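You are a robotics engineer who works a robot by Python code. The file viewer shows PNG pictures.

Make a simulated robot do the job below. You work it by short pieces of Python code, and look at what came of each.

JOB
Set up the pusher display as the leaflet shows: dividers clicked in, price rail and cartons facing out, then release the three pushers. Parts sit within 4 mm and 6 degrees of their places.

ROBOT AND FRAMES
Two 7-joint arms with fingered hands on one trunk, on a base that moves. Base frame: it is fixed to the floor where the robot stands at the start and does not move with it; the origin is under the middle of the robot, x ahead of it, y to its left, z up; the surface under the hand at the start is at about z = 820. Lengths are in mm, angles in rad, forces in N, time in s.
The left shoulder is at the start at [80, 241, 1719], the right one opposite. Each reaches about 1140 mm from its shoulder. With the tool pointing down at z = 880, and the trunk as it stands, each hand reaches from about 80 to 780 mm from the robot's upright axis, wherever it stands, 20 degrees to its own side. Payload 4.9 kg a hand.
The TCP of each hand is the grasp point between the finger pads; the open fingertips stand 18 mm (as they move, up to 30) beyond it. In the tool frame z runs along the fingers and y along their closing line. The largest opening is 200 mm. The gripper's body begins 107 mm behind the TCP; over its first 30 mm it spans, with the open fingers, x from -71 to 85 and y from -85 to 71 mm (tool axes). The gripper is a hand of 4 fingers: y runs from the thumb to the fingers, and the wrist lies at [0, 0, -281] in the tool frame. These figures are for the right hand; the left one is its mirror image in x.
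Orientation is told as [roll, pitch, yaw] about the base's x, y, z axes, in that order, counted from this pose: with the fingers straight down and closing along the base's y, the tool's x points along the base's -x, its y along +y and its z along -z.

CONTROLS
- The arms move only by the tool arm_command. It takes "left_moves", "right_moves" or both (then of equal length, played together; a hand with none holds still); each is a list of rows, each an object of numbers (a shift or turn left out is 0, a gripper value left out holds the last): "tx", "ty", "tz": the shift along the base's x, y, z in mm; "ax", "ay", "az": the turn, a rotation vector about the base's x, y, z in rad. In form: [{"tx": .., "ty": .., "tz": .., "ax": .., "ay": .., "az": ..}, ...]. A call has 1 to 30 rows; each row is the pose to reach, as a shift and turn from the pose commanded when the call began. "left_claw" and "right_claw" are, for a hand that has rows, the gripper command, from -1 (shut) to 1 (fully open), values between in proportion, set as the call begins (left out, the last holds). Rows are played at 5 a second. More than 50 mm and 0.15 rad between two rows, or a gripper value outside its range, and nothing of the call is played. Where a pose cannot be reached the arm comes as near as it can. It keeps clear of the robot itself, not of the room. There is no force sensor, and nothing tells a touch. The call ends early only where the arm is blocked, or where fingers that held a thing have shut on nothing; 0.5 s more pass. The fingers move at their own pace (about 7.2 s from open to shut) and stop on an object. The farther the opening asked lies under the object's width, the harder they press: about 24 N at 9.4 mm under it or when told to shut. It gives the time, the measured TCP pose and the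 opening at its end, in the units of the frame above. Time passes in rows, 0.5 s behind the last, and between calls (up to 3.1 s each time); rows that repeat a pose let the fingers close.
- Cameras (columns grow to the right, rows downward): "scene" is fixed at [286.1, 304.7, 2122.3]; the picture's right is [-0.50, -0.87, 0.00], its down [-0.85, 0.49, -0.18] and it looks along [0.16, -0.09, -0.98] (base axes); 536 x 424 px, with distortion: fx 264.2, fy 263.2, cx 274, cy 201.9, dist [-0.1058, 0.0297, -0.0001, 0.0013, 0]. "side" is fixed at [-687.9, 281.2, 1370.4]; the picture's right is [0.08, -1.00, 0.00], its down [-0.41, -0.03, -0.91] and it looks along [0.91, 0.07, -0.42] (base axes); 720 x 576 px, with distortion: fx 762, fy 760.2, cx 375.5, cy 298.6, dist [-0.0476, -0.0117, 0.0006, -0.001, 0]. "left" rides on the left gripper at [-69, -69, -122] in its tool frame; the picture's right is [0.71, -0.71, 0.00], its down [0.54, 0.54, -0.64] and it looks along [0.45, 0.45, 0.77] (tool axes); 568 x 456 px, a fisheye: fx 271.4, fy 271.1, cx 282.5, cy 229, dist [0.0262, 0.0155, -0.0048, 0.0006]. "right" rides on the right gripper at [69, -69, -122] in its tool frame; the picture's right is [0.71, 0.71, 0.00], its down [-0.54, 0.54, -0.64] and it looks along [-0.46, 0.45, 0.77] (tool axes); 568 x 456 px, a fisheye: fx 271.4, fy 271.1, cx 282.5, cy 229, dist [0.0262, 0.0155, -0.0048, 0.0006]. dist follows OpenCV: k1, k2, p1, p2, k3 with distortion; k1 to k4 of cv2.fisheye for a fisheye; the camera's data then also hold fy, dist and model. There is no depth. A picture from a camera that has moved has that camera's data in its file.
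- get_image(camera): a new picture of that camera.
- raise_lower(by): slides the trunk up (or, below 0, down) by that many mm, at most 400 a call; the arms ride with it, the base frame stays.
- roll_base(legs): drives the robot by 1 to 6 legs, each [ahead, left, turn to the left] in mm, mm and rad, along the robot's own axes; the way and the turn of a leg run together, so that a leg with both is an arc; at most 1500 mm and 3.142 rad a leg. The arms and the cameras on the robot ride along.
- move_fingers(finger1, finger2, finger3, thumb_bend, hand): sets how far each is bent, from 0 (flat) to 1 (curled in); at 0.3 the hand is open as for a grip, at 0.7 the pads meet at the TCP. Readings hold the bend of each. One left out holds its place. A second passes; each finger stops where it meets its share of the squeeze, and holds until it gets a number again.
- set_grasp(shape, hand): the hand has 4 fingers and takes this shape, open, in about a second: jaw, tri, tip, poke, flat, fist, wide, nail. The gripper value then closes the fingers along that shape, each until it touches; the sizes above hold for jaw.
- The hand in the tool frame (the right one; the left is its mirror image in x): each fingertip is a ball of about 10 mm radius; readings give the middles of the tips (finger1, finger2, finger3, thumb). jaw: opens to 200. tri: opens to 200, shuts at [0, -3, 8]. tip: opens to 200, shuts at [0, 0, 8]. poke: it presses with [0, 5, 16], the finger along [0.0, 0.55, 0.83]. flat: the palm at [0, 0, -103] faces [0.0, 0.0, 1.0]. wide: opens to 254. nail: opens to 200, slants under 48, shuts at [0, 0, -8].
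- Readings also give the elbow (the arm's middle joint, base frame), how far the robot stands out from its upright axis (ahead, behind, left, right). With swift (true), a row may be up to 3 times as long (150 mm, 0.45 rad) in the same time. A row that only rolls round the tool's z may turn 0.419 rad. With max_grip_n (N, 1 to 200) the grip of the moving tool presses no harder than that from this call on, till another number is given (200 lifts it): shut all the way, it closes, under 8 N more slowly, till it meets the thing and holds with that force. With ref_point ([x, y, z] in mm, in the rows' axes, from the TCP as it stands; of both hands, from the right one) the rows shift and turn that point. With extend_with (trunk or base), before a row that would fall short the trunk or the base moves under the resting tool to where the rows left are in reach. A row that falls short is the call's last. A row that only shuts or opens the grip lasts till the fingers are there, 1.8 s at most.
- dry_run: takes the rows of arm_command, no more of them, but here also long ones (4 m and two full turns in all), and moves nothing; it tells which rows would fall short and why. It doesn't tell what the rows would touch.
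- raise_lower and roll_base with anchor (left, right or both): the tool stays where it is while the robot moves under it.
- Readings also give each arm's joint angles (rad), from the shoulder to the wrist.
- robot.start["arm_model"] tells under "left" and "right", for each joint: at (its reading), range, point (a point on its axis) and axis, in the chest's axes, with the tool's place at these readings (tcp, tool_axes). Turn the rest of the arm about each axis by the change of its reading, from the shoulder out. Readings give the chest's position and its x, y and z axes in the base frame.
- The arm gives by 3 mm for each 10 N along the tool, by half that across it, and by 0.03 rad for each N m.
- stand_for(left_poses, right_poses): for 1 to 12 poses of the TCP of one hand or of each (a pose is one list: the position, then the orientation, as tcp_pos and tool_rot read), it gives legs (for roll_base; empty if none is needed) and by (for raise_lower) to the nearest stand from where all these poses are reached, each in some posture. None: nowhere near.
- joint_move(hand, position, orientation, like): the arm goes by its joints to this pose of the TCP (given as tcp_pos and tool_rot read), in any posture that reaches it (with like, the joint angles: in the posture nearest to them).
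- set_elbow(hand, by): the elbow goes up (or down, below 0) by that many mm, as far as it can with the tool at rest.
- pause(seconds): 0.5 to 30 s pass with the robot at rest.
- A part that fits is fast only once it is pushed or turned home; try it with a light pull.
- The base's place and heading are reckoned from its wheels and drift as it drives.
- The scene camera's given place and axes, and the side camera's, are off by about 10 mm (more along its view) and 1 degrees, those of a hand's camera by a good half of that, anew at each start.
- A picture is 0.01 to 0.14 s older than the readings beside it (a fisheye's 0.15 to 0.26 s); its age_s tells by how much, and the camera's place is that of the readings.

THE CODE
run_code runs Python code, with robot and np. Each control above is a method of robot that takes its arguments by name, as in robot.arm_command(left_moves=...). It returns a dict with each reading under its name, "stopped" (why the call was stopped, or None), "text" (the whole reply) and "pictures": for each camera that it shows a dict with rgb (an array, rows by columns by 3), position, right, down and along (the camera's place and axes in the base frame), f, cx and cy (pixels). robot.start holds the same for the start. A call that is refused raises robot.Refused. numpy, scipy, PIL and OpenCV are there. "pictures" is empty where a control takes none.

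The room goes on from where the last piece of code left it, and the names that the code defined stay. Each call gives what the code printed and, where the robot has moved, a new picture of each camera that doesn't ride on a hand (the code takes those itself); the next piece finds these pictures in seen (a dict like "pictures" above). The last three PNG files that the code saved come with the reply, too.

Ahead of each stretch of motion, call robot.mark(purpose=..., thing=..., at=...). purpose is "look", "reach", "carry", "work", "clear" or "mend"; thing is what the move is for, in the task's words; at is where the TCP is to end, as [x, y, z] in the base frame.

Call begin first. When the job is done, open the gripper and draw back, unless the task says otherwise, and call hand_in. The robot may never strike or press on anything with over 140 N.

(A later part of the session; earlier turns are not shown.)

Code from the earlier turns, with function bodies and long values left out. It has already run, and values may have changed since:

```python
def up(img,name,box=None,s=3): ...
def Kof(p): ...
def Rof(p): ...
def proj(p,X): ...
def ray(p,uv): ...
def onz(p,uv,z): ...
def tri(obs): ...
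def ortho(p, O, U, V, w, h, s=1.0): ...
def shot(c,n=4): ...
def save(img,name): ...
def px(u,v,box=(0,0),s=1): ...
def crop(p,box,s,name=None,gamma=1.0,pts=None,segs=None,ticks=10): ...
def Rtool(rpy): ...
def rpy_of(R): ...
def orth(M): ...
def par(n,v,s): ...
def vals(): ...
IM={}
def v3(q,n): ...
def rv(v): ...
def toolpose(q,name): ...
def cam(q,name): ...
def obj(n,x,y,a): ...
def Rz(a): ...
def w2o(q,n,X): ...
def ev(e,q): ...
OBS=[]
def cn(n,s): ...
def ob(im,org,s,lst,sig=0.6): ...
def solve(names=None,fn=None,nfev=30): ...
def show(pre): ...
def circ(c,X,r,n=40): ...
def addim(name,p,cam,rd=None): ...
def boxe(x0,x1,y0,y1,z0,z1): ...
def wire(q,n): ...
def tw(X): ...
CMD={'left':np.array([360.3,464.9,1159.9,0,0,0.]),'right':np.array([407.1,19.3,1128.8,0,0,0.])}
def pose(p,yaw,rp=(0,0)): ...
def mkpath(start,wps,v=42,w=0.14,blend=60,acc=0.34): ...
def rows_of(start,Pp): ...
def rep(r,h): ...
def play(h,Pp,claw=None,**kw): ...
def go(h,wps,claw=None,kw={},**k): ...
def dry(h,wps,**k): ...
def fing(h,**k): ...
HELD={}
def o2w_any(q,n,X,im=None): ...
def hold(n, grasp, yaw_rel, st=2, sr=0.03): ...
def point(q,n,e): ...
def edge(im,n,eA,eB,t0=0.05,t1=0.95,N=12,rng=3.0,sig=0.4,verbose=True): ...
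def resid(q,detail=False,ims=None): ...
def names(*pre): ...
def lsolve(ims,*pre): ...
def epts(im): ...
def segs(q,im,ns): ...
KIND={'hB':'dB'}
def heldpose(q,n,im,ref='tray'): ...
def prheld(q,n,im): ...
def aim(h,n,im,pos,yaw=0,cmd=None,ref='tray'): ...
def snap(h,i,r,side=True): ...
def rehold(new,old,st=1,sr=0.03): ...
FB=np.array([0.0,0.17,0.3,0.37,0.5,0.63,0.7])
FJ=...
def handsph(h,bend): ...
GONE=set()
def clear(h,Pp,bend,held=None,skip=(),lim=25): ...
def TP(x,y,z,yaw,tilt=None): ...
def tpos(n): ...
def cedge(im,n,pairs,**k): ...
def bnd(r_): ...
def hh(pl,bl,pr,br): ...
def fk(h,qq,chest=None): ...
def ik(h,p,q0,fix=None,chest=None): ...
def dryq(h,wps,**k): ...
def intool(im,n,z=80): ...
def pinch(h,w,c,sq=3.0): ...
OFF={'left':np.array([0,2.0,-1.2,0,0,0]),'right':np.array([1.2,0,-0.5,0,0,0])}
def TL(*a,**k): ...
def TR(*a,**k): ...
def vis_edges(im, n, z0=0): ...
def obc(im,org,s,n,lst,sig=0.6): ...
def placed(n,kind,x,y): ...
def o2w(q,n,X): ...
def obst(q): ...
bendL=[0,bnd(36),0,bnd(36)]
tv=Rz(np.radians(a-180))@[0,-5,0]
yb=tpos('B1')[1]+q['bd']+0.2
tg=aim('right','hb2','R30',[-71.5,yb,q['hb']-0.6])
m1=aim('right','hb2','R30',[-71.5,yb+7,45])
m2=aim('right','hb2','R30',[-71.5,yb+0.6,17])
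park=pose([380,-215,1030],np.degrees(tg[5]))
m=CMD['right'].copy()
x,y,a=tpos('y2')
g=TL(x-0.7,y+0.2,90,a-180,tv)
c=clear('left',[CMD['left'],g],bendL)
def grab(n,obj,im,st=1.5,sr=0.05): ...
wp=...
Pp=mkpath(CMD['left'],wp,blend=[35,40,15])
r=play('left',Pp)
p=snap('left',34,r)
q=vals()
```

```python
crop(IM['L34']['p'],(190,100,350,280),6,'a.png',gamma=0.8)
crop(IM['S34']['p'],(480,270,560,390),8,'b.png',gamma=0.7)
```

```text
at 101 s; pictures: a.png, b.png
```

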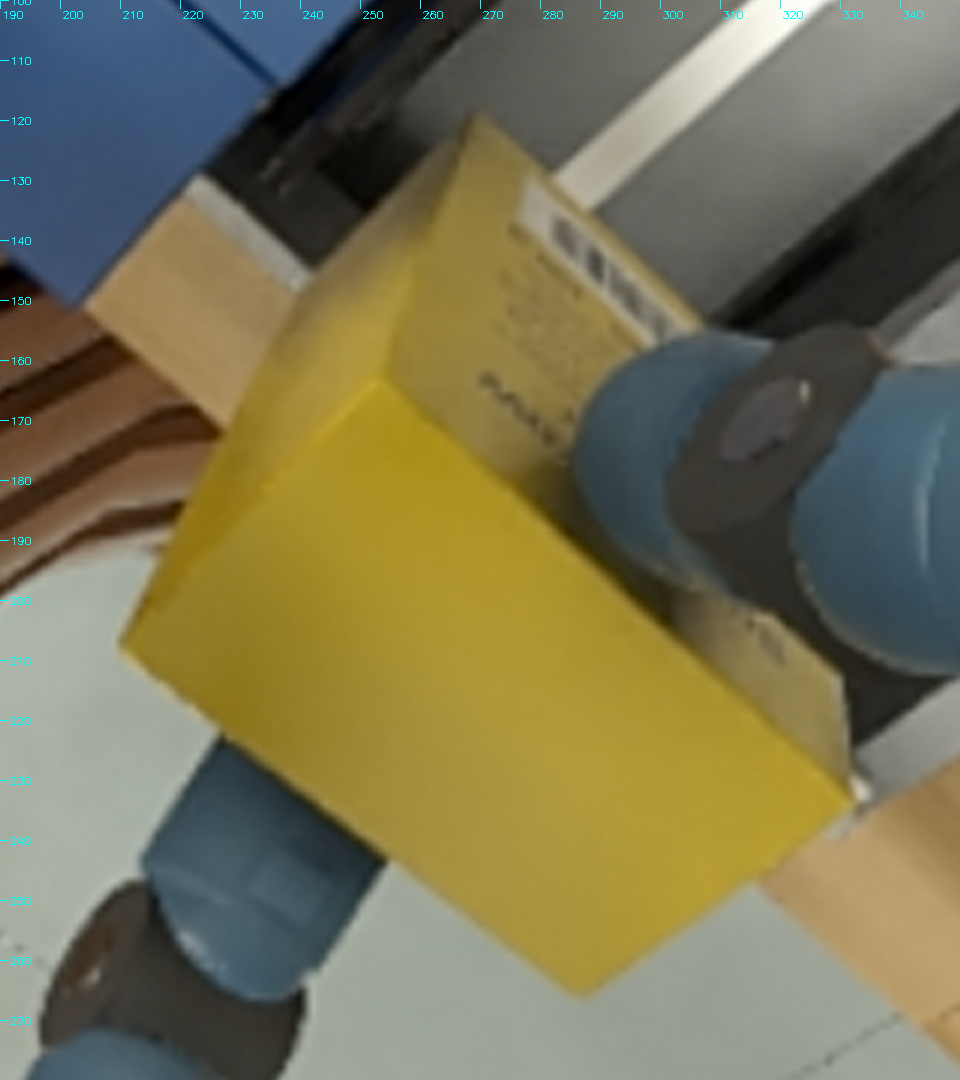

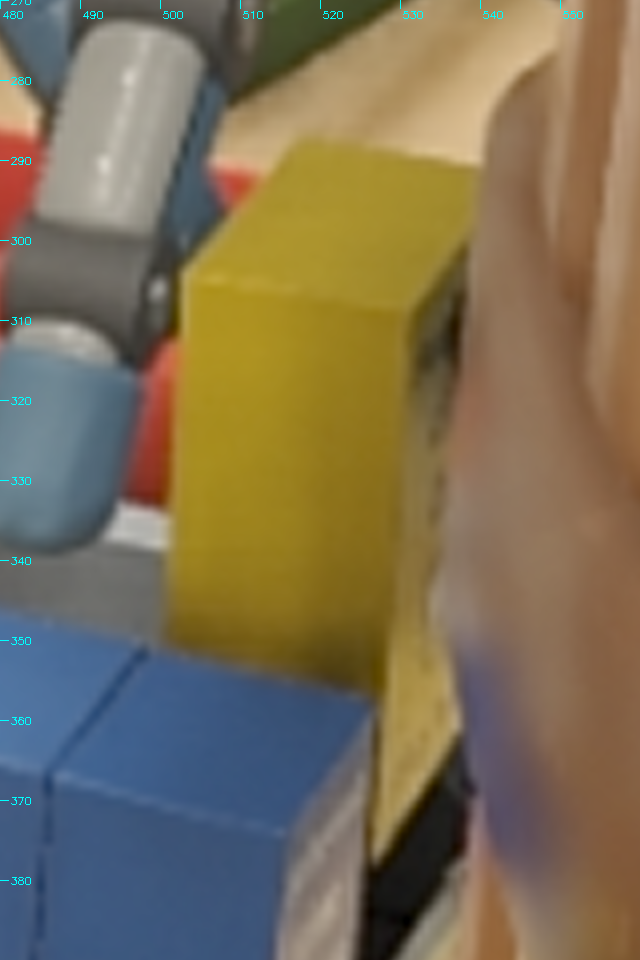

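```python
obc('L34',(190,100),6,'hy2@L34',[('-+0',477,111),('-+h',384,376),('--h',118,644),('+-h',585,999),('++h',858,800)])
obc('S34',(480,270),8,'hy2@L34',[('-+h',184,274),('--h',411,312),('++h',302,138),('--0',374,866)])
lsolve(['L34','S34'],'L34_','hy2_')
cedge('L34','hy2@L34',['-+0 --0','--0 --h','+-h ++h','-+0 ++0 0.1 0.65','--h +-h 0.6 0.95','--h +-h 0.03 0.15'])
cedge('S34','hy2@L34',['-+0 -+h 0.4 0.85','--0 +-0 0.1 0.7','++h +-h 0.1 0.7'])
cedge('L34','B1',['--h +-h','--h -+h','+-h ++h']); cedge('L34','B2',['--h -+h','+-h ++h'])
lsolve(['L34','S34'],'L34_','hy2_')
q=vals(); prheld(q,'hy2','L34')
hb=q['hb']
wps=[aim('left','hy2','L34',[-3.5,-64,52]),aim('left','hy2','L34',[-3.5,-66,22]),aim('left','hy2','L34',[-3.5,-66.8,hb-0.6])]
print(np.round(wps,3),CMD['left'])
Pp=mkpath(CMD['left'],wps,v=14,blend=4)
print(len(Pp),clear('left',Pp,[0.02,0.64,0.02,0.64],held='hy2'))
print(clear('left',Pp[-1],[0.02,bnd(36),0.02,bnd(36)]))
print(dryq('left',wps,v=14,blend=4))
```

```text
L34 rms 0.26 []
S34 rms 0.29 []
hy2_t0=0.9±0.2; hy2_r0=-1.13°±0.28; hy2_t1=-1.1±0.3; hy2_r1=-0.40°±0.29; hy2_t2=-0.5±0.4; hy2_r2=-0.13°±0.32; L34_t0=-0.2±0.6; L34_r0=0.00°±0.11; L34_t1=0.6±0.4; L34_r1=0.00°±0.11; L34_t2=-0.6±0.5; L34_r2=-0.01°±0.11
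L34 hy2@L34 (-0.5*yw,0.5*yd,0) | (-0.5*yw,-0.5*yd,0) 4 [0.7 0.5 0.5 0.6]
L34 hy2@L34 (-0.5*yw,-0.5*yd,0) | (-0.5*yw,-0.5*yd,yh) 5 [0.2 0.5 1.6 0.5 0.6]
L34 hy2@L34 (0.5*yw,-0.5*yd,yh) | (0.5*yw,0.5*yd,yh) 5 [0.5 0.4 0.5 0.6 0.6]
L34 hy2@L34 (-0.5*yw,0.5*yd,0) | (0.5*yw,0.5*yd,0) 5 [-0.3  1.8  0.8 -0.3 -0.4]
L34 hy2@L34 (-0.5*yw,-0.5*yd,yh) | (0.5*yw,-0.5*yd,yh) 5 [0.9 1.  0.9 0.9 0.8]
L34 hy2@L34 (-0.5*yw,-0.5*yd,yh) | (0.5*yw,-0.5*yd,yh) 5 [0.4 0.8 0.7 0.9 0.7]
S34 hy2@L34 (-0.5*yw,0.5*yd,0) | (-0.5*yw,0.5*yd,yh) 4 [-0.4 -0.4 -0.7 -0.8]
S34 hy2@L34 (-0.5*yw,-0.5*yd,0) | (0.5*yw,-0.5*yd,0) 5 [ 0.3  0.   0.1  0.  -0.1]
S34 hy2@L34 (0.5*yw,0.5*yd,yh) | (0.5*yw,-0.5*yd,yh) 5 [-0.2 -0.1 -0.2 -0.2 -0.1]
L34 B1 (-0.5*bw,-0.5*bd,bh) | (0.5*bw,-0.5*bd,bh) 5 [1.6 1.4 1.5 1.2 1.1]
L34 B1 (-0.5*bw,-0.5*bd,bh) | (-0.5*bw,0.5*bd,bh) 5 [-1.3 -1.3 -1.5 -1.6 -1.7]
L34 B1 (0.5*bw,-0.5*bd,bh) | (0.5*bw,0.5*bd,bh) 5 [-0.6 -0.7 -0.7 -1.7 -0.8]
L34 B2 (-0.5*bw,-0.5*bd,bh) | (-0.5*bw,0.5*bd,bh) 5 [-0.8 -0.8 -0.8 -0.9 -0.9]
L34 B2 (0.5*bw,-0.5*bd,bh) | (0.5*bw,0.5*bd,bh) 5 [-0.2 -0.3 -0.5 -0.2 -0.5]
L34 rms 0.39 []
L34 edges rms 0.42 [('hy2@L34', '(-0.5*yw,0.5*yd,0)', '(0.5*yw,0.5*yd,0)', array([ 0.6, -1.5, -0.4,  0.7,  0.8]))]
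S34 rms 0.28 []
S34 edges rms 0.27 []
hy2_t0=0.7±0.2; hy2_r0=-1.28°±0.16; hy2_t1=-1.3±0.2; hy2_r1=-0.54°±0.16; hy2_t2=-1.3±0.3; hy2_r2=0.10°±0.22; L34_t0=0.2±0.2; L34_r0=-0.00°±0.11; L34_t1=0.8±0.2; L34_r1=-0.07°±0.11; L34_t2=-1.5±0.3; L34_r2=0.01°±0.10
hy2 in tray [ -0.76 -62.91  65.8 ] [-1.69  0.47  0.44]
[[163.394 167.256 961.505  -0.03   -0.079  -3.552]
 [162.606 165.418 931.505  -0.03   -0.079  -3.552]
 [162.291 164.682 921.215  -0.03   -0.079  -3.552]] [168.042 169.349 975.251  -0.     -0.087  -3.546]
7 [(-0.3, 'floor', 'held', np.float64(6.0)), (2.0, 'railT', 'held', np.float64(6.0)), (4.4, 'div1', 'held', np.float64(2.5)), (7.8, 'div2', 'held', np.float64(0.75)), (12.1, 'table', 'held', np.float64(6.0)), (15.5, 'B1', 'held', np.float64(6.0)), (15.5, 'B2', 'held', np.float64(6.0))]
[]
(7, 'every row is in reach')
at 101 s; pictures: scene, side
```

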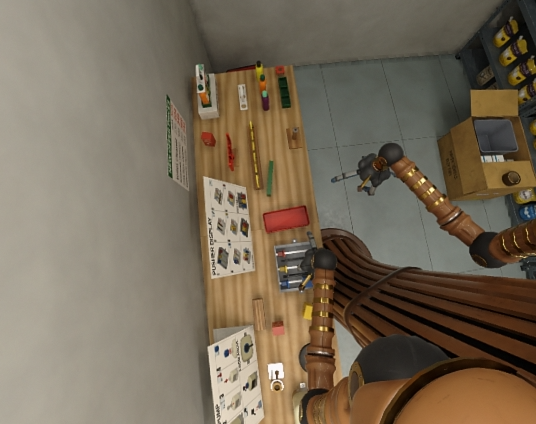

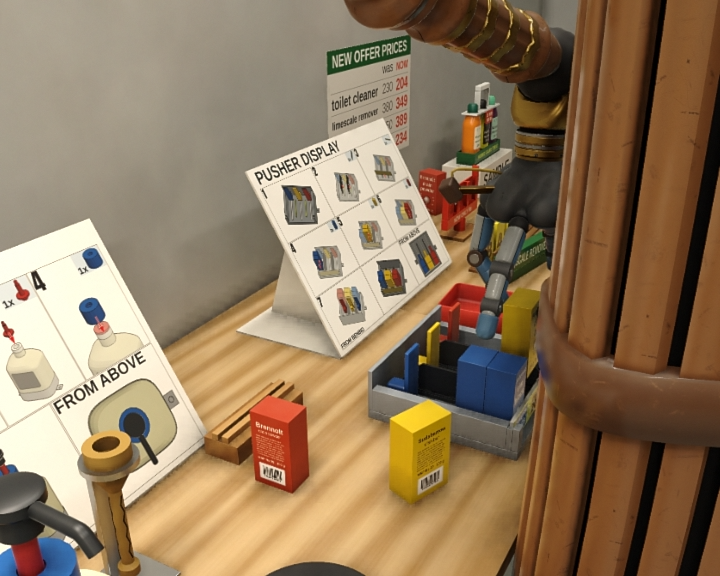

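```python
robot.mark(purpose='carry',thing='yellow carton',at=[float(x) for x in wps[-1][:3]])
r=play('left',Pp)
p=snap('left',35,r)
q=vals(); prheld(q,'hy2','L35')
crop(p,(100,0,500,300),3,'a.png',gamma=0.8,segs=segs(q,'L35',['tray','hy2@L35','B1','B2']),ticks=20)
crop(IM['S35']['p'],(420,300,560,460),6,'b.png',gamma=0.8,segs=segs(q,'S35',['hy2@L35','B1','B2']),ticks=20)
```

```text
t=102.9 left stop=None tcp=[161.6, 162.1, 922.8] err=[-0.7 -2.6  1.6] [-0.001  0.004 -0.002] w=127.9 bend=[0.04, 0.63, 0.02, 0.65]
   tips=[[-140.0, 0.2, -10.8], [-0.2, 25.5, 8.6], [139.8, -0.1, -9.0], [-0.6, -24.6, 9.2]]
   q=[-0.688, -0.586, -0.023, 1.691, -0.017, -1.192, -1.271] elbow=[-85.8, 376.5, 1426.2] chest=[2.0, 1.5, 1820.7]
L35 pose from picture [161.21  162.932 923.698] [-0.028 -0.083  2.729] reading [161.6 162.1 922.8] [-0.027 -0.083  2.729]
hy2 in tray [ -5.8  -68.59  14.23] [ 0.19  0.13 -0.37]
at 103 s; pictures: scene, side, a.png, b.png
```

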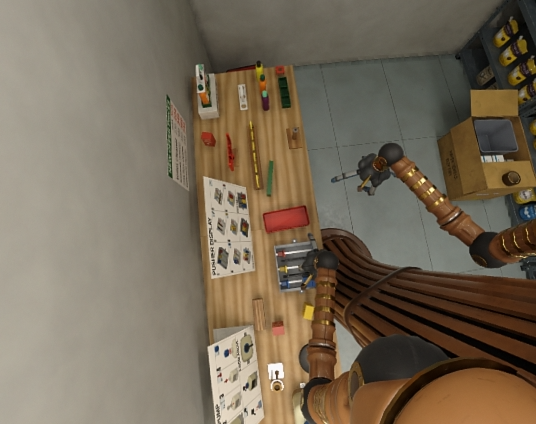

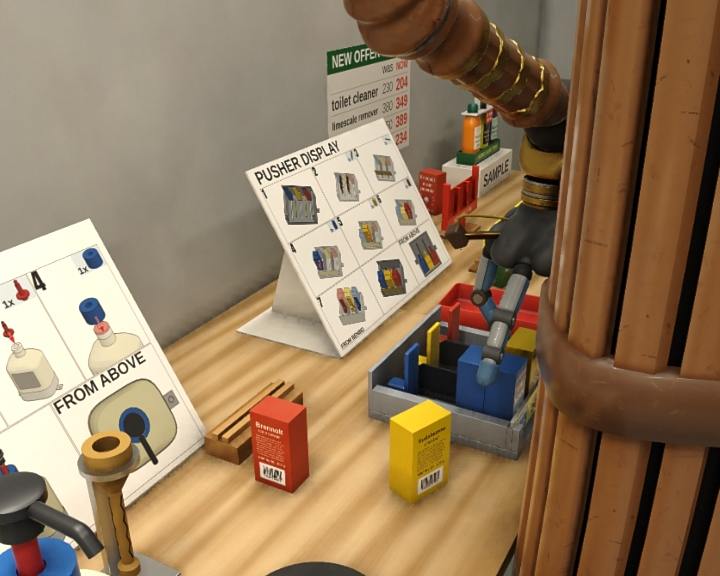

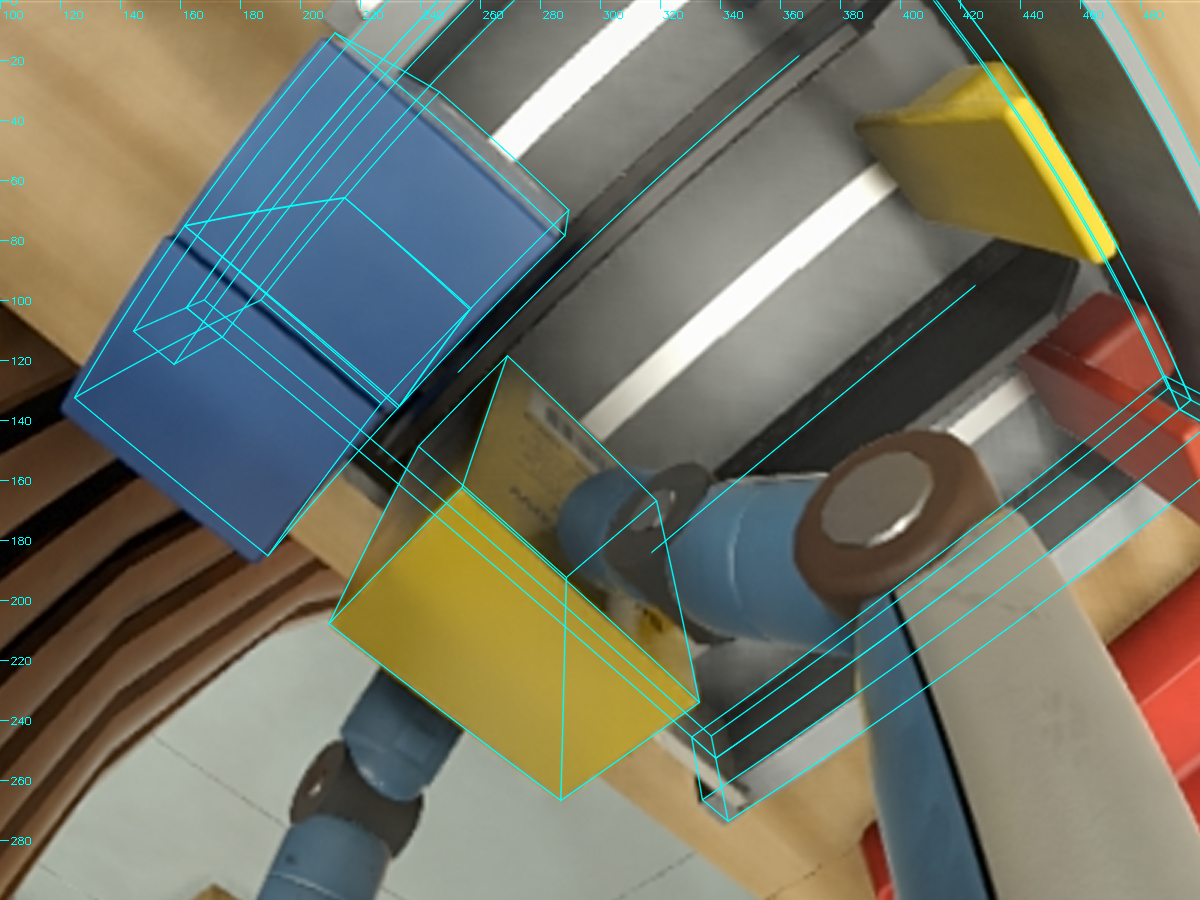

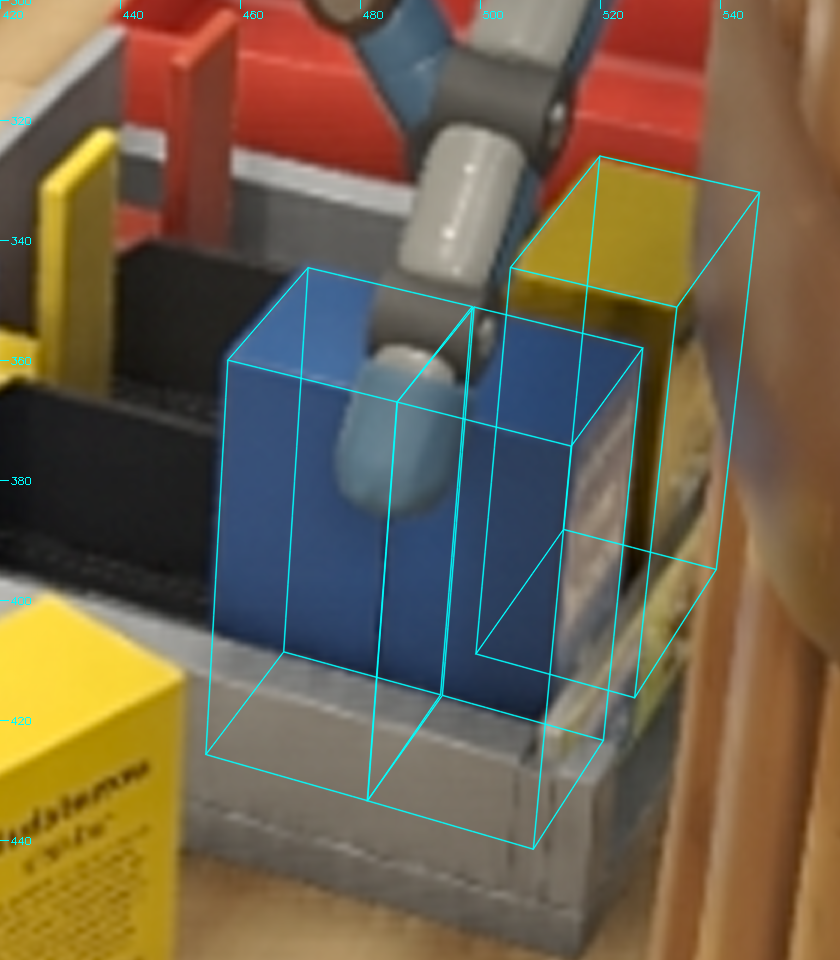

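```python
obc('L35',(100,0),3,'B1',[('--h',61,409),('+-h',257,564),('-+h',165,238)])
obc('L35',(100,0),3,'B2',[('-+h',324,38),('++h',559,236)])
lsolve(['L35','S35'],'L35_')
cedge('L35','B1',['--h +-h','--h -+h','+-h ++h']); cedge('L35','B2',['--h -+h','+-h ++h'])
cedge('S35','hy2@L35',['++h +-h 0.1 0.5','-+h ++h'])
lsolve(['L35','S35'],'L35_')
q=vals(); prheld(q,'hy2','L35'); print(q['yh'],q['bh'],q['yd'],q['bd'],q['hb'],tpos('B1'),tpos('B2'))
```

```text
L35 rms 1.22 [('B1', '(-0.5*bw,0.5*bd,bh)', array([ 2.3, -1.6])), ('B2', '(0.5*bw,0.5*bd,bh)', array([-1.2,  1.7]))]
L35_t0=0.8±0.2; L35_r0=-0.02°±0.11; L35_t1=1.1±0.2; L35_r1=-0.10°±0.11; L35_t2=-1.8±0.4; L35_r2=-0.10°±0.10
L35 B1 (-0.5*bw,-0.5*bd,bh) | (0.5*bw,-0.5*bd,bh) 5 [1.5 1.4 1.2 1.1 0.6]
L35 B1 (-0.5*bw,-0.5*bd,bh) | (-0.5*bw,0.5*bd,bh) 5 [-1.1 -1.  -1.2 -1.3 -1.5]
L35 B1 (0.5*bw,-0.5*bd,bh) | (0.5*bw,0.5*bd,bh) 5 [-1.3 -0.6 -0.7 -0.9 -1.3]
L35 B2 (-0.5*bw,-0.5*bd,bh) | (-0.5*bw,0.5*bd,bh) 5 [-0.2 -0.3 -0.3 -0.3 -0.4]
L35 B2 (0.5*bw,-0.5*bd,bh) | (0.5*bw,0.5*bd,bh) 5 [ 0.3  0.1  0.2  0.  -0.5]
S35 hy2@L35 (0.5*yw,0.5*yd,yh) | (0.5*yw,-0.5*yd,yh) 5 [-0.7 -0.7 -0.6 -0.7 -0.7]
S35 hy2@L35 (-0.5*yw,0.5*yd,yh) | (0.5*yw,0.5*yd,yh) 5 [ 0.2 -0.3 -0.4 -0.4 -0.3]
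L35 rms 1.25 [('B1', '(-0.5*bw,0.5*bd,bh)', array([ 1.5, -1.5])), ('B2', '(-0.5*bw,0.5*bd,bh)', array([-1.5, -0.1])), ('B2', '(0.5*bw,0.5*bd,bh)', array([-2.,  2.]))]
L35 edges rms 0.54 []
S35 edges rms 0.42 []
L35_t0=1.2±0.1; L35_r0=-0.03°±0.11; L35_t1=1.3±0.1; L35_r1=-0.22°±0.11; L35_t2=-1.8±0.2; L35_r2=-0.00°±0.09
hy2 in tray [ -4.93 -66.81  12.44] [ 0.25 -0.08 -0.37]
93.7166666131254 93.55639678821416 35.22510142028595 35.447340951419726 12.309928281701419 [-71.694 -66.423  -0.564] [-71.5   -30.776   0.   ]
at 103 s; pictures: none, as the robot has not moved
```

```python
def aim2(h,n,im,pos,lean=0,yaw=0,cmd=None):
    # pos = where the carton's bottom centre will be once upright; lean about its rear bottom edge
    q=vals(); cmd=IM[im].get('cmd') if cmd is None else cmd
    d=q[KIND[n][0]+'d']/2
    O=o2w_any(q,n,[[0,d,0],[1,d,0],[0,d+1,0],[0,d,1]],im); o=O[0]; Ro=(O[1:]-o).T
    dR=Rz(q['tray_a']+np.radians(yaw))@rv(np.radians([-lean,0,0]))@Ro.T; t,Rt=toolpose(q,im)
    tn=o2w(q,'tray',np.array(pos)+[0,d,0])+dR@(t-o); e=rpy_of(dR@Rtool(cmd[3:])); e[2]+=2*np.pi*np.round((cmd[5]-e[2])/2/np.pi)
    return np.r_[cmd[:3]+tn-t,e]
print([ (np.round(j['range'],2)) for j in robot.start['arm_model']['left']['joints']] if 'joints' in robot.start['arm_model']['left'] else robot.start['arm_model']['left'].keys())
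placed('Y1','y2',-4.9,-66.8)
y1=tpos('y1'); print(y1,tpos('r1'),tpos('r2'))
a=np.radians(y1[2]-180); ax=np.array([-np.sin(a),np.cos(a),0])
tl=-10*ax
yaw=y1[2]-360
b36=[0.02,bnd(36),0.02,bnd(36)]
up=CMD['left']+[0,0,34,0,0,0]
hov=TL(y1[0],y1[1],130,yaw,tl)
wps=[up,TL(-110,-45,146,-191,tl*0.3),hov]
Pp=mkpath(CMD['left'],wps,blend=[10,60])
print(len(Pp),clear('left',Pp,b36),dryq('left',wps,blend=[10,60]))
print(clear('left',TP(y1[0],y1[1],92.5,yaw,tl),b36))
print(dryq('left',wps+[TL(y1[0],y1[1],92.5,yaw,tl)]))
```

```text
dict_keys(['at', 'range', 'point', 'axis', 'slides', 'tcp', 'tool_axes'])
[-204.519  -15.983  158.479] [-264.735  127.361   90.17 ] [ 698.813  369.556 -100.545]
9 [(7.4, 'Y1', 'f22', np.float64(0.0)), (17.4, 'B2', 'th2', np.float64(2.0)), (17.6, 'B1', 'f22', np.float64(2.0)), (23.8, 'y1', 'f22', np.float64(8.0))] (9, 'every row is in reach')
[(8.4, 'y1', 'f22', np.float64(0.0)), (13.0, 'B1', 'f32', np.float64(0.0)), (19.1, 'B2', 'f32', np.float64(0.0))]
(9, 'every row is in reach')
at 103 s; pictures: scene, side
```

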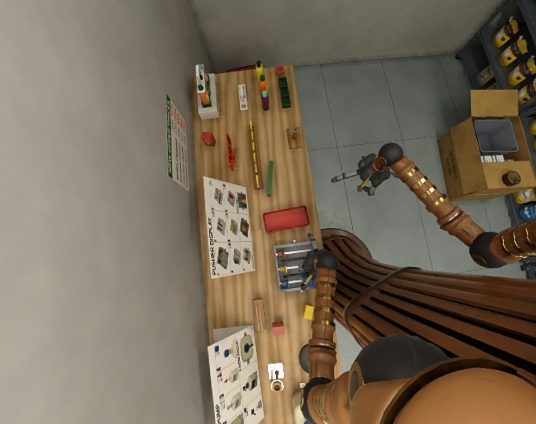

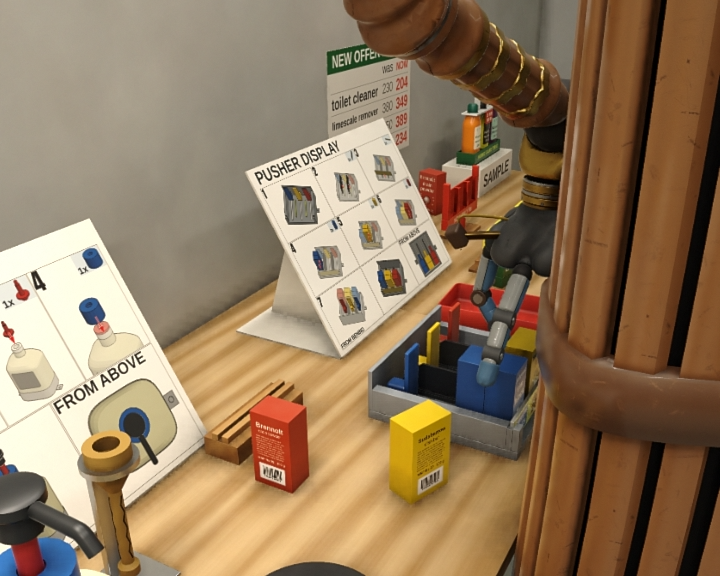

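```python
print(np.round(robot.start['arm_model']['left']['range'],2).tolist())
tl=-9*ax
hov=TL(y1[0],y1[1],128,yaw,tl)
wps=[up,TL(-110,-45,146,-191,tl*0.3),hov]
Pp=mkpath(CMD['left'],wps,blend=[10,60])
test=wps+[TL(y1[0],y1[1],92.5,yaw,tl),TL(y1[0],y1[1],215,yaw+30,tl),TL(-100,0,225,-100),TL(-3.5,0,190,0,[-14,9,0]),TL(-3.5,-8,108,0,[-14,9,0])]
print(dryq('left',test)); print(clear('left',Pp,b36))
assert 'every row' in dryq('left',test)[1]
robot.mark(purpose='clear',thing='yellow carton',at=[float(x) for x in up[:3]])
r=fing('left',finger2=bnd(36),thumb_bend=bnd(36))
```

```text
[[-1.87, 1.87], [-1.15, 2.16], [-2.57, 2.57], [0.03, 2.57], [-2.86, 2.86], [-2.01, 2.01], [-3.0, 3.0]]
(35, 'every row is in reach')
[(7.4, 'Y1', 'f22', np.float64(0.0)), (17.4, 'B2', 'th2', np.float64(2.0)), (17.6, 'B1', 'f22', np.float64(2.0)), (22.1, 'y1', 'f22', np.float64(8.0))]
t=103.8 left stop=None tcp=[161.6, 162.0, 923.1] err=[-0.7 -2.7  1.9] [-0.001  0.004 -0.002] w=131.2 bend=[0.04, 0.59, 0.02, 0.59]
   tips=[[-140.0, 0.2, -10.8], [-0.4, 37.1, 8.4], [139.8, -0.1, -9.0], [-0.7, -38.0, 8.1]]
   q=[-0.688, -0.586, -0.023, 1.693, -0.017, -1.192, -1.271] elbow=[-85.8, 376.5, 1426.2] chest=[2.0, 1.4, 1820.7]
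at 104 s; pictures: scene, side
```

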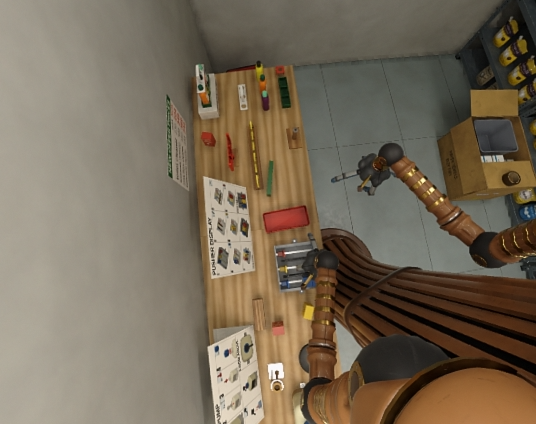

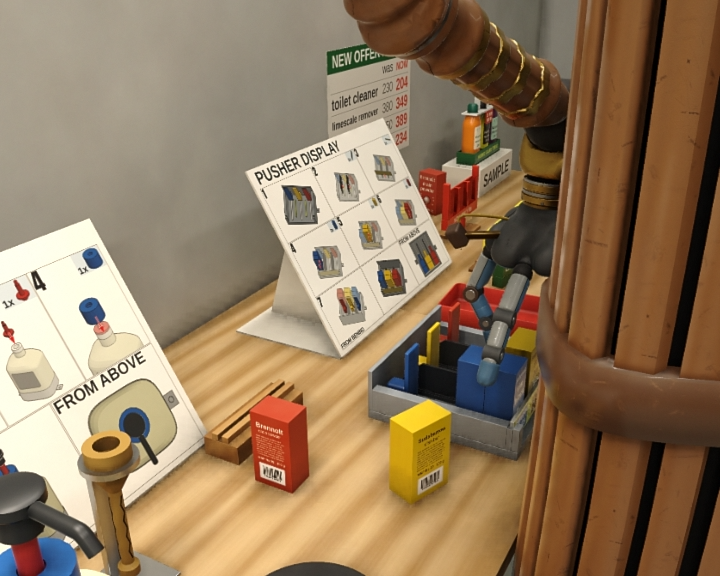

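```python
p=snap('left',36,r)
robot.mark(purpose='reach',thing='second yellow carton',at=[float(x) for x in TL(y1[0],y1[1],92.5,yaw)[:3]])
r=play('left',Pp)
p=snap('left',37,r)
q=vals()
crop(p,(0,0,568,456),2,'a.png',gamma=0.8,segs=segs(q,'L37',['y1','Y1','B1','B2','r1']),ticks=20)
crop(p,(220,120,360,270),6,'b.png',gamma=0.8)
crop(IM['S37']['p'],(420,300,560,460),6,'c.png',gamma=0.8,segs=segs(q,'S37',['Y1','B1','B2']),ticks=20)
```

```text
L36 pose from picture [161.221 162.849 924.089] [-0.028 -0.083  2.729] reading [161.6 162.  923.1] [-0.027 -0.083  2.729]
t=106.6 left stop=None tcp=[1.3, 286.2, 949.1] err=[ 0.7 -2.8  1.8] [-0.003  0.002  0.002] w=130.6 bend=[0.04, 0.59, 0.02, 0.59]
   tips=[[-140.0, 0.2, -10.8], [-0.4, 37.1, 8.4], [139.8, -0.1, -9.0], [-0.7, -38.0, 8.1]]
   q=[-0.822, -1.058, -0.063, 1.773, -0.119, -0.562, -1.403] elbow=[-171.7, 509.3, 1563.1] chest=[-0.2, 1.4, 1818.2]
L37 pose from picture [  0.646 287.679 948.576] [0.003 0.161 2.366] reading [  1.3 286.2 949.1] [0.004 0.158 2.364]
at 107 s; pictures: scene, side, a.png, b.png, c.png
```

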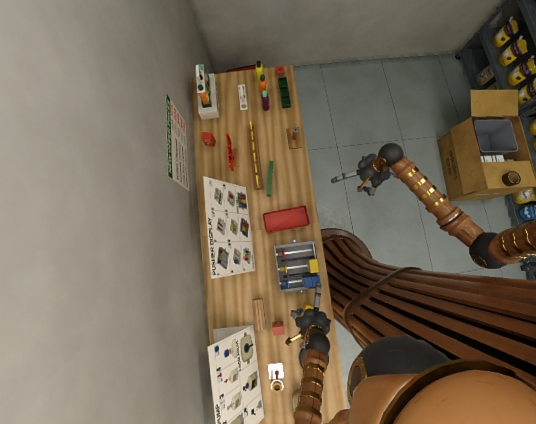

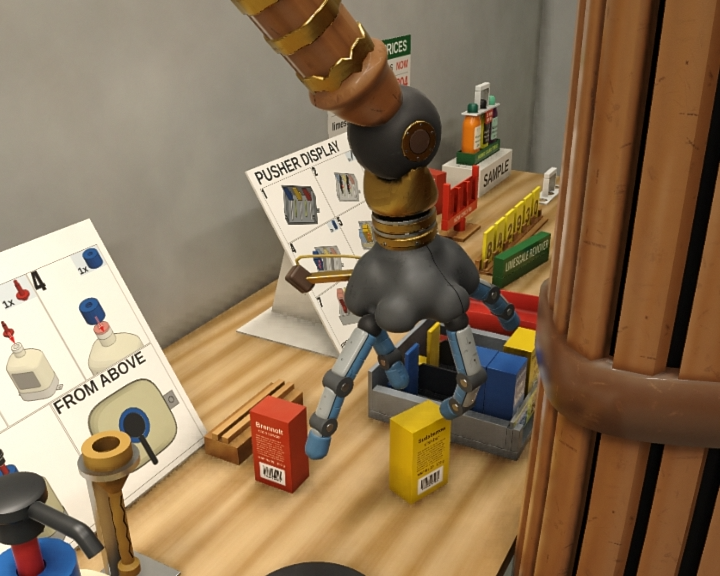

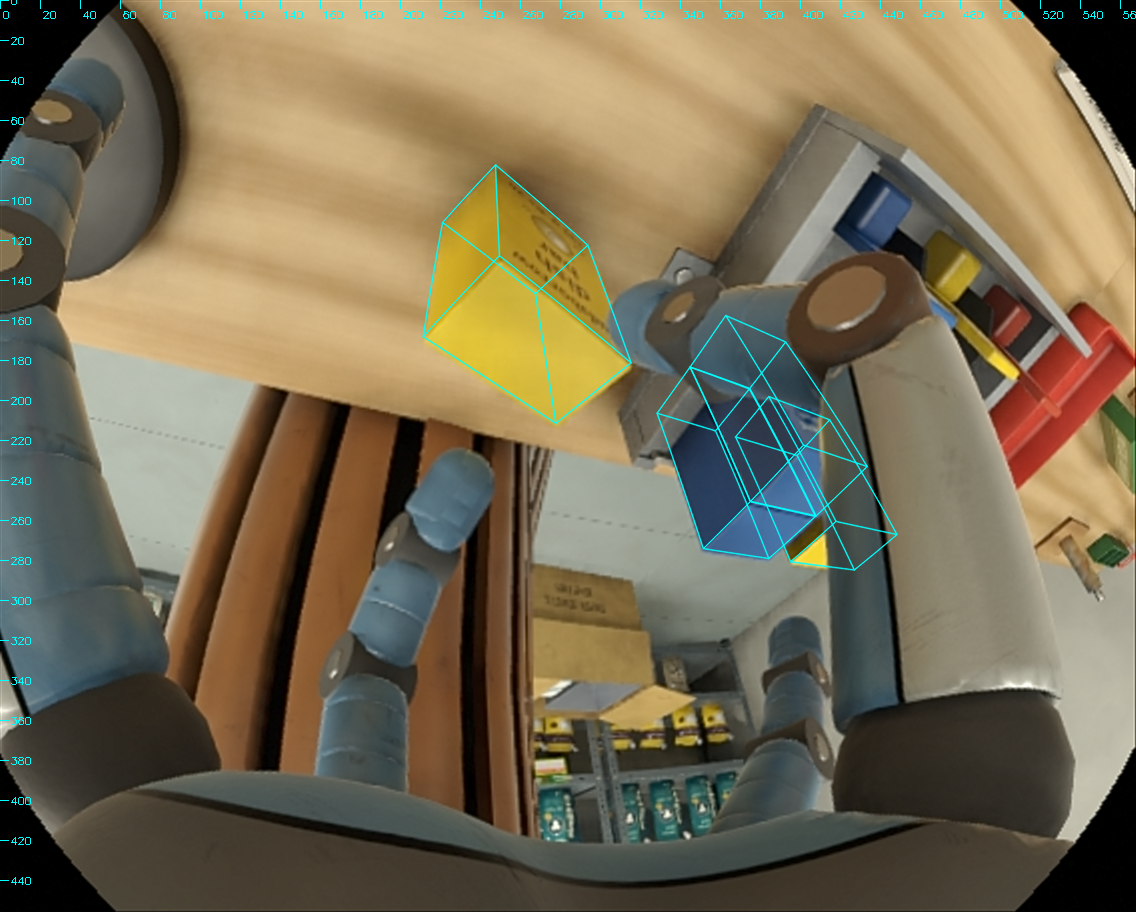

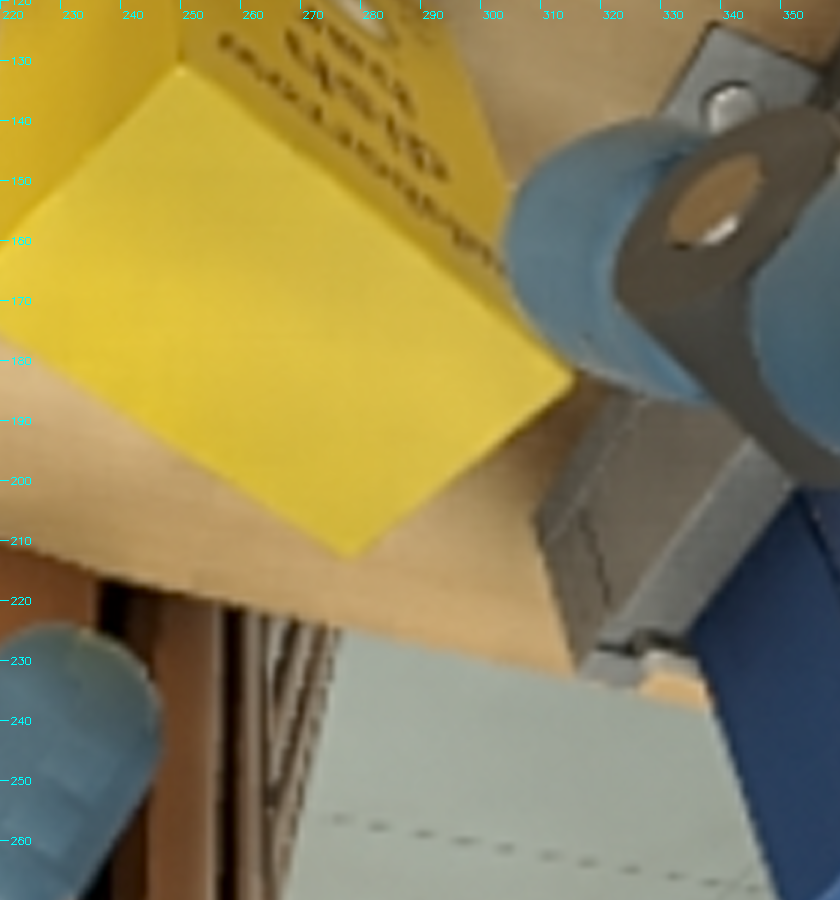

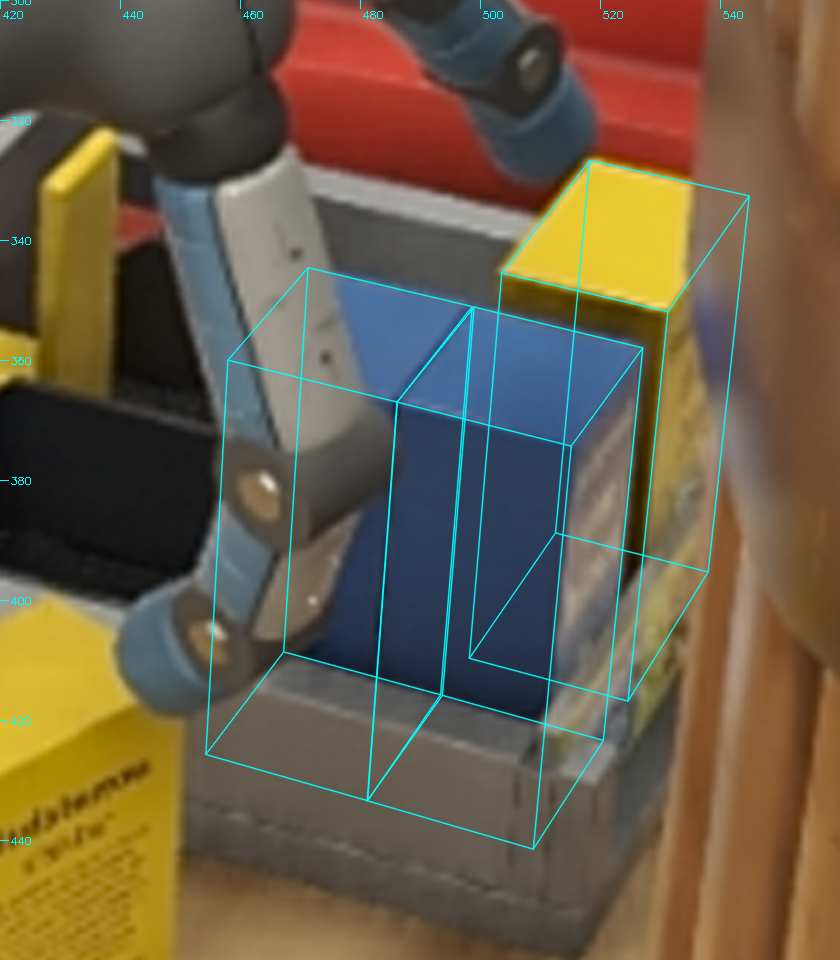

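```python
obc('L37',(220,120),6,'y1',[('+-h',183,66),('--h',578,381),('-+h',352,560)])
lsolve(['L37'],'L37_')
cedge('L37','y1',['++h -+h','--h -+h','++0 ++h','+-0 ++0','--0 --h 0.1 0.5'])
cedge('L37','B1',['--0 --h 0.5 0.9','--h +-h'])
lsolve(['L37'],'L37_')
q=vals(); t,Rt=toolpose(q,'L37'); print(w2o(q,'y1',t),w2o(q,'y1',t+Rt[:,2]*8), w2o(q,'y1',t+Rt[:,1])-w2o(q,'y1',t))
def grasp_at(h,im,obj,z,dx=0,dy=0):
    q=vals(); t,Rt=toolpose(q,im); c=IM[im]['cmd'].copy(); c[:3]+=o2w(q,obj,[dx,dy,z])-(t+Rt[:,2]*8); return c
g=grasp_at('left','L37','y1',84.5); print(g,CMD['left'])
Pp=mkpath(CMD['left'],[g],v=20); print(len(Pp),clear('left',Pp+np.r_[t-CMD['left'][:3],0,0,0],b36))
```

```text
L37 rms 0.38 []
L37_t0=-0.5±0.2; L37_r0=0.02°±0.11; L37_t1=1.2±0.4; L37_r1=0.01°±0.11; L37_t2=-0.7±0.5; L37_r2=-0.01°±0.11
L37 y1 (0.5*yw,0.5*yd,yh) | (-0.5*yw,0.5*yd,yh) 5 [0.6 0.4 0.4 0.2 0.3]
L37 y1 (-0.5*yw,-0.5*yd,yh) | (-0.5*yw,0.5*yd,yh) 5 [ 0.   0.   0.2  0.2 -0.1]
L37 y1 (0.5*yw,0.5*yd,0) | (0.5*yw,0.5*yd,yh) 5 [0.5 0.4 0.3 0.2 0.5]
L37 y1 (0.5*yw,-0.5*yd,0) | (0.5*yw,0.5*yd,0) 5 [0.6 0.5 0.6 0.5 0.4]
L37 y1 (-0.5*yw,-0.5*yd,0) | (-0.5*yw,-0.5*yd,yh) 5 [ 0.1 -0.1 -0.3 -0.3 -0.2]
L37 B1 (-0.5*bw,-0.5*bd,0) | (-0.5*bw,-0.5*bd,bh) 5 [0.7 0.5 0.6 0.8 0.6]
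L37 B1 (-0.5*bw,-0.5*bd,bh) | (0.5*bw,-0.5*bd,bh) 5 [ 0.1  0.  -0.1 -0.1 -0.1]
L37 rms 0.46 []
L37 edges rms 0.25 []
L37_t0=-0.3±0.1; L37_r0=-0.06°±0.10; L37_t1=1.1±0.3; L37_r1=-0.02°±0.09; L37_t2=-1.0±0.3; L37_r2=0.06°±0.08
[ -0.949  -0.053 129.028] [ -2.229  -0.026 121.131] [-0.004  1.     0.004]
[ -1.004 290.516 910.62    0.      0.157  -3.922] [  0.598 288.967 947.251   0.      0.157  -3.922]
5 [(8.4, 'y1', 'f22', np.float64(2.0)), (10.5, 'B1', 'f32', np.float64(4.0)), (17.0, 'B2', 'f32', np.float64(4.0))]
at 107 s; pictures: none, as the robot has not moved
```

```python
r=play('left',Pp)
p=snap('left',38,r)
q=vals()
crop(p,(180,90,360,290),5,'a.png',gamma=0.8,segs=segs(q,'L38',['y1']))
crop(p,(180,90,360,290),5,'b.png',gamma=0.8)
```

```text
t=108.0 left stop=None tcp=[-0.6, 287.8, 912.4] err=[ 0.4 -2.7  1.8] [-0.003  0.002  0.002] w=130.6 bend=[0.04, 0.59, 0.02, 0.59]
   tips=[[-140.0, 0.2, -10.8], [-0.4, 37.1, 8.4], [139.8, -0.1, -9.0], [-0.7, -38.0, 8.1]]
   q=[-0.82, -0.993, -0.063, 1.651, -0.126, -0.504, -1.393] elbow=[-161.5, 496.7, 1539.1] chest=[-0.2, 1.3, 1818.2]
L38 pose from picture [ -0.801 288.951 911.659] [0.004 0.159 2.365] reading [ -0.6 287.8 912.4] [0.004 0.158 2.364]
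at 108 s; pictures: scene, side, a.png, b.png
```

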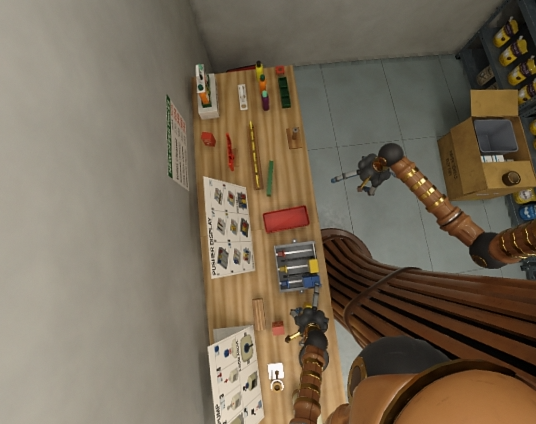

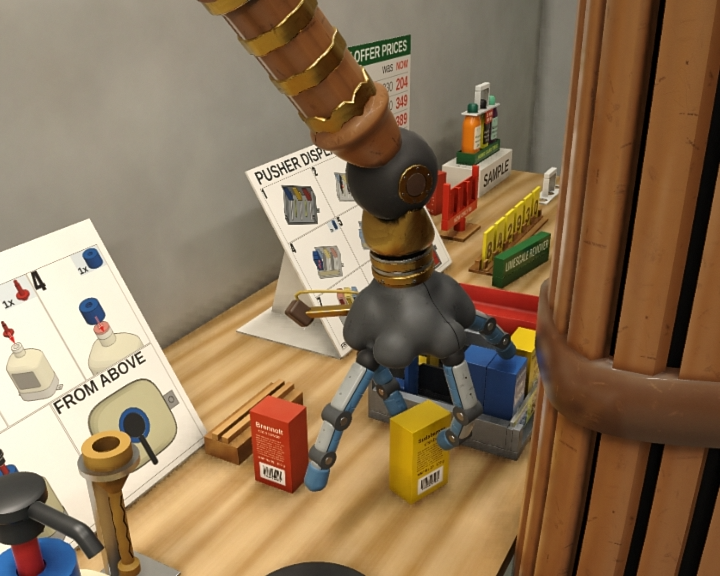

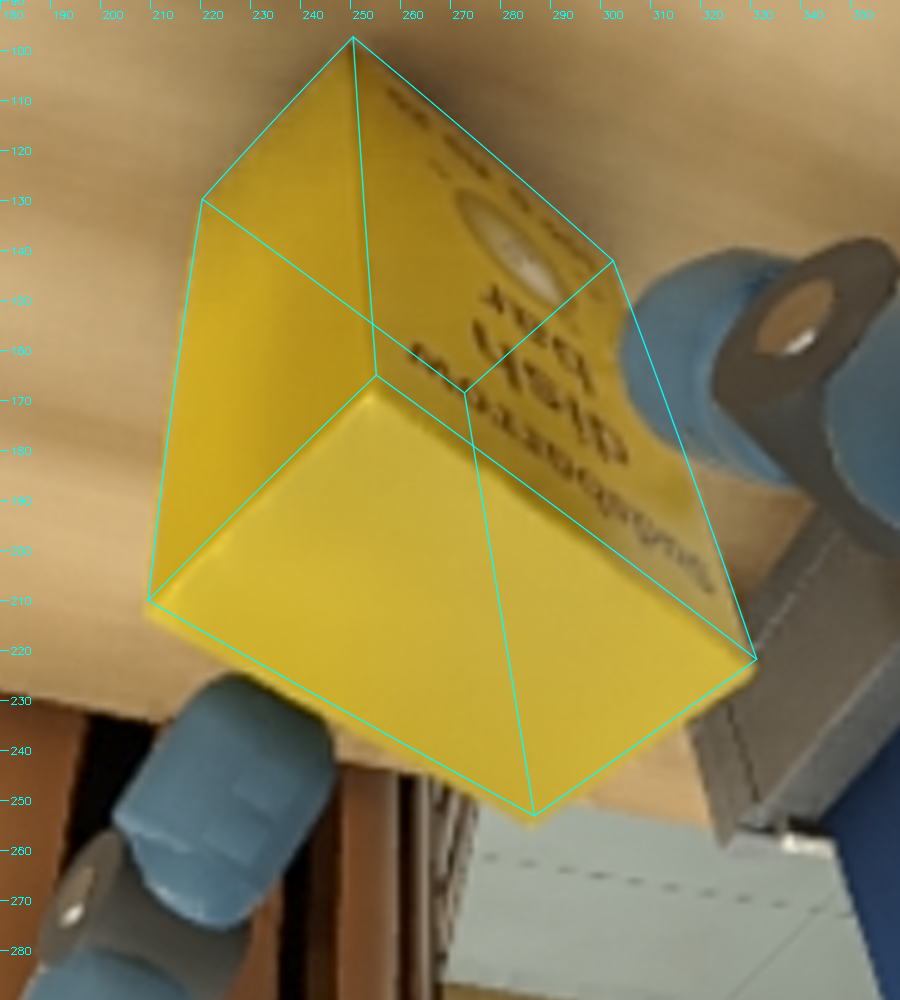

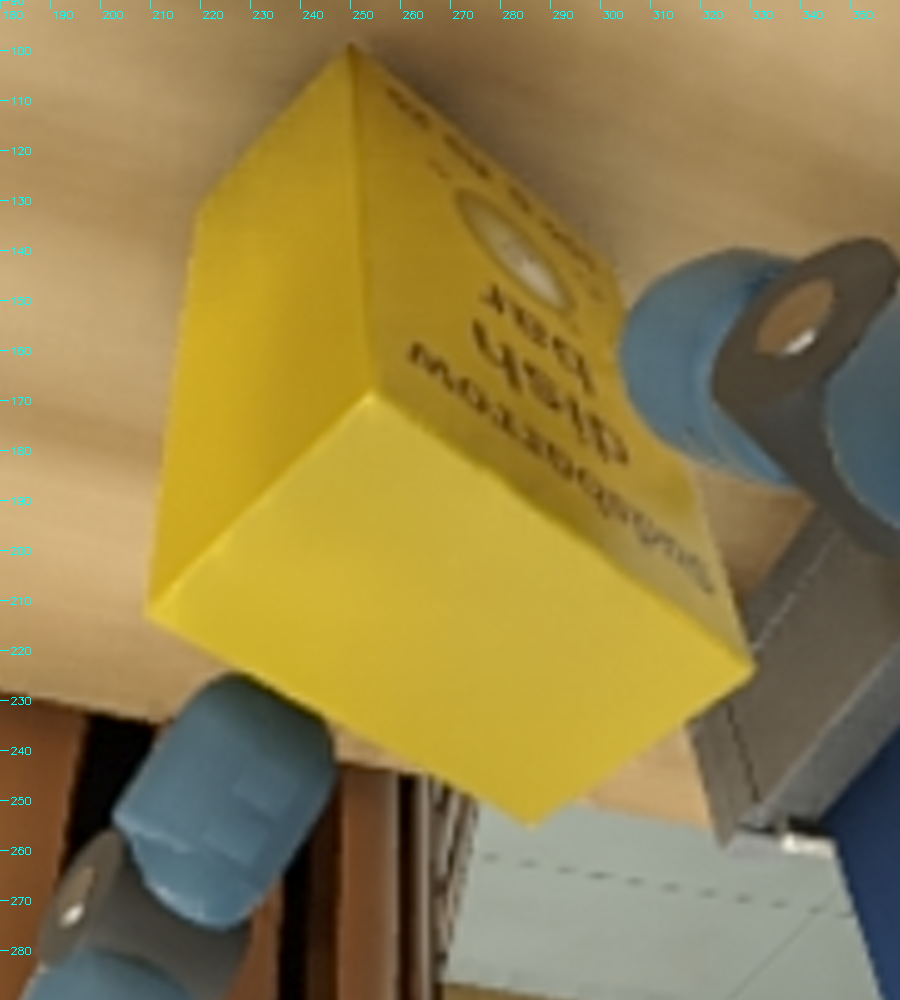

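```python
obc('L38',(180,90),5,'y1',[('+-h',372,394),('--h',758,667),('-+h',532,828),('++h',143,613),('+-0',352,42),('++0',198,209)])
lsolve(['L38'],'L38_')
q=vals(); t,Rt=toolpose(q,'L38'); tc=w2o(q,'y1',t+Rt[:,2]*8); print(tc)
assert abs(tc[1])<3 and 81<tc[2]<87
r=pinch('left',q['yd'],-tc[1])
p=snap('left',39,r)
grab('hy1','y1','L38')
q=vals()
crop(p,(180,90,360,290),5,'a.png',gamma=0.8,segs=segs(q,'L39',['hy1@L39']))
print(FB,FJ.round(1).tolist())
```

```text
L38 rms 0.5 []
L38_t0=0.3±0.1; L38_r0=-0.01°±0.10; L38_t1=0.8±0.3; L38_r1=-0.02°±0.10; L38_t2=-1.0±0.4; L38_r2=-0.03°±0.11
[-0.711 -0.105 84.263]
t=109.3 left stop=None tcp=[-0.6, 287.6, 912.4] err=[ 0.4 -2.9  1.8] [-0.003  0.003  0.002] w=128.3 bend=[0.04, 0.64, 0.02, 0.64]
   tips=[[-140.0, 0.2, -10.8], [0.3, 24.7, 9.2], [139.8, -0.1, -9.0], [0.3, -25.9, 8.4]]
   q=[-0.82, -0.993, -0.063, 1.651, -0.124, -0.504, -1.393] elbow=[-161.5, 496.7, 1539.1] chest=[-0.3, 1.2, 1818.2]
L39 pose from picture [ -0.939 288.747 911.558] [0.004 0.159 2.365] reading [ -0.6 287.6 912.4] [0.004 0.157 2.364]
[0.   0.17 0.3  0.37 0.5  0.63 0.7 ] [[[102.0, -67.0], [128.0, -34.0], [143.0, -13.0]], [[101.0, -64.0], [121.0, -28.0], [130.0, -4.5]], [[93.0, -58.0], [107.0, -18.0], [110.0, 8.0]], [[95.0, -59.0], [100.0, -18.0], [92.5, 8.0]], [[86.0, -54.0], [73.0, -15.0], [60.0, 8.0]], [[67.0, -47.0], [43.0, -14.0], [27.5, 8.0]], [[50.0, -46.0], [24.0, -14.0], [10.0, 8.0]]]
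at 109 s; pictures: scene, side, a.png
```

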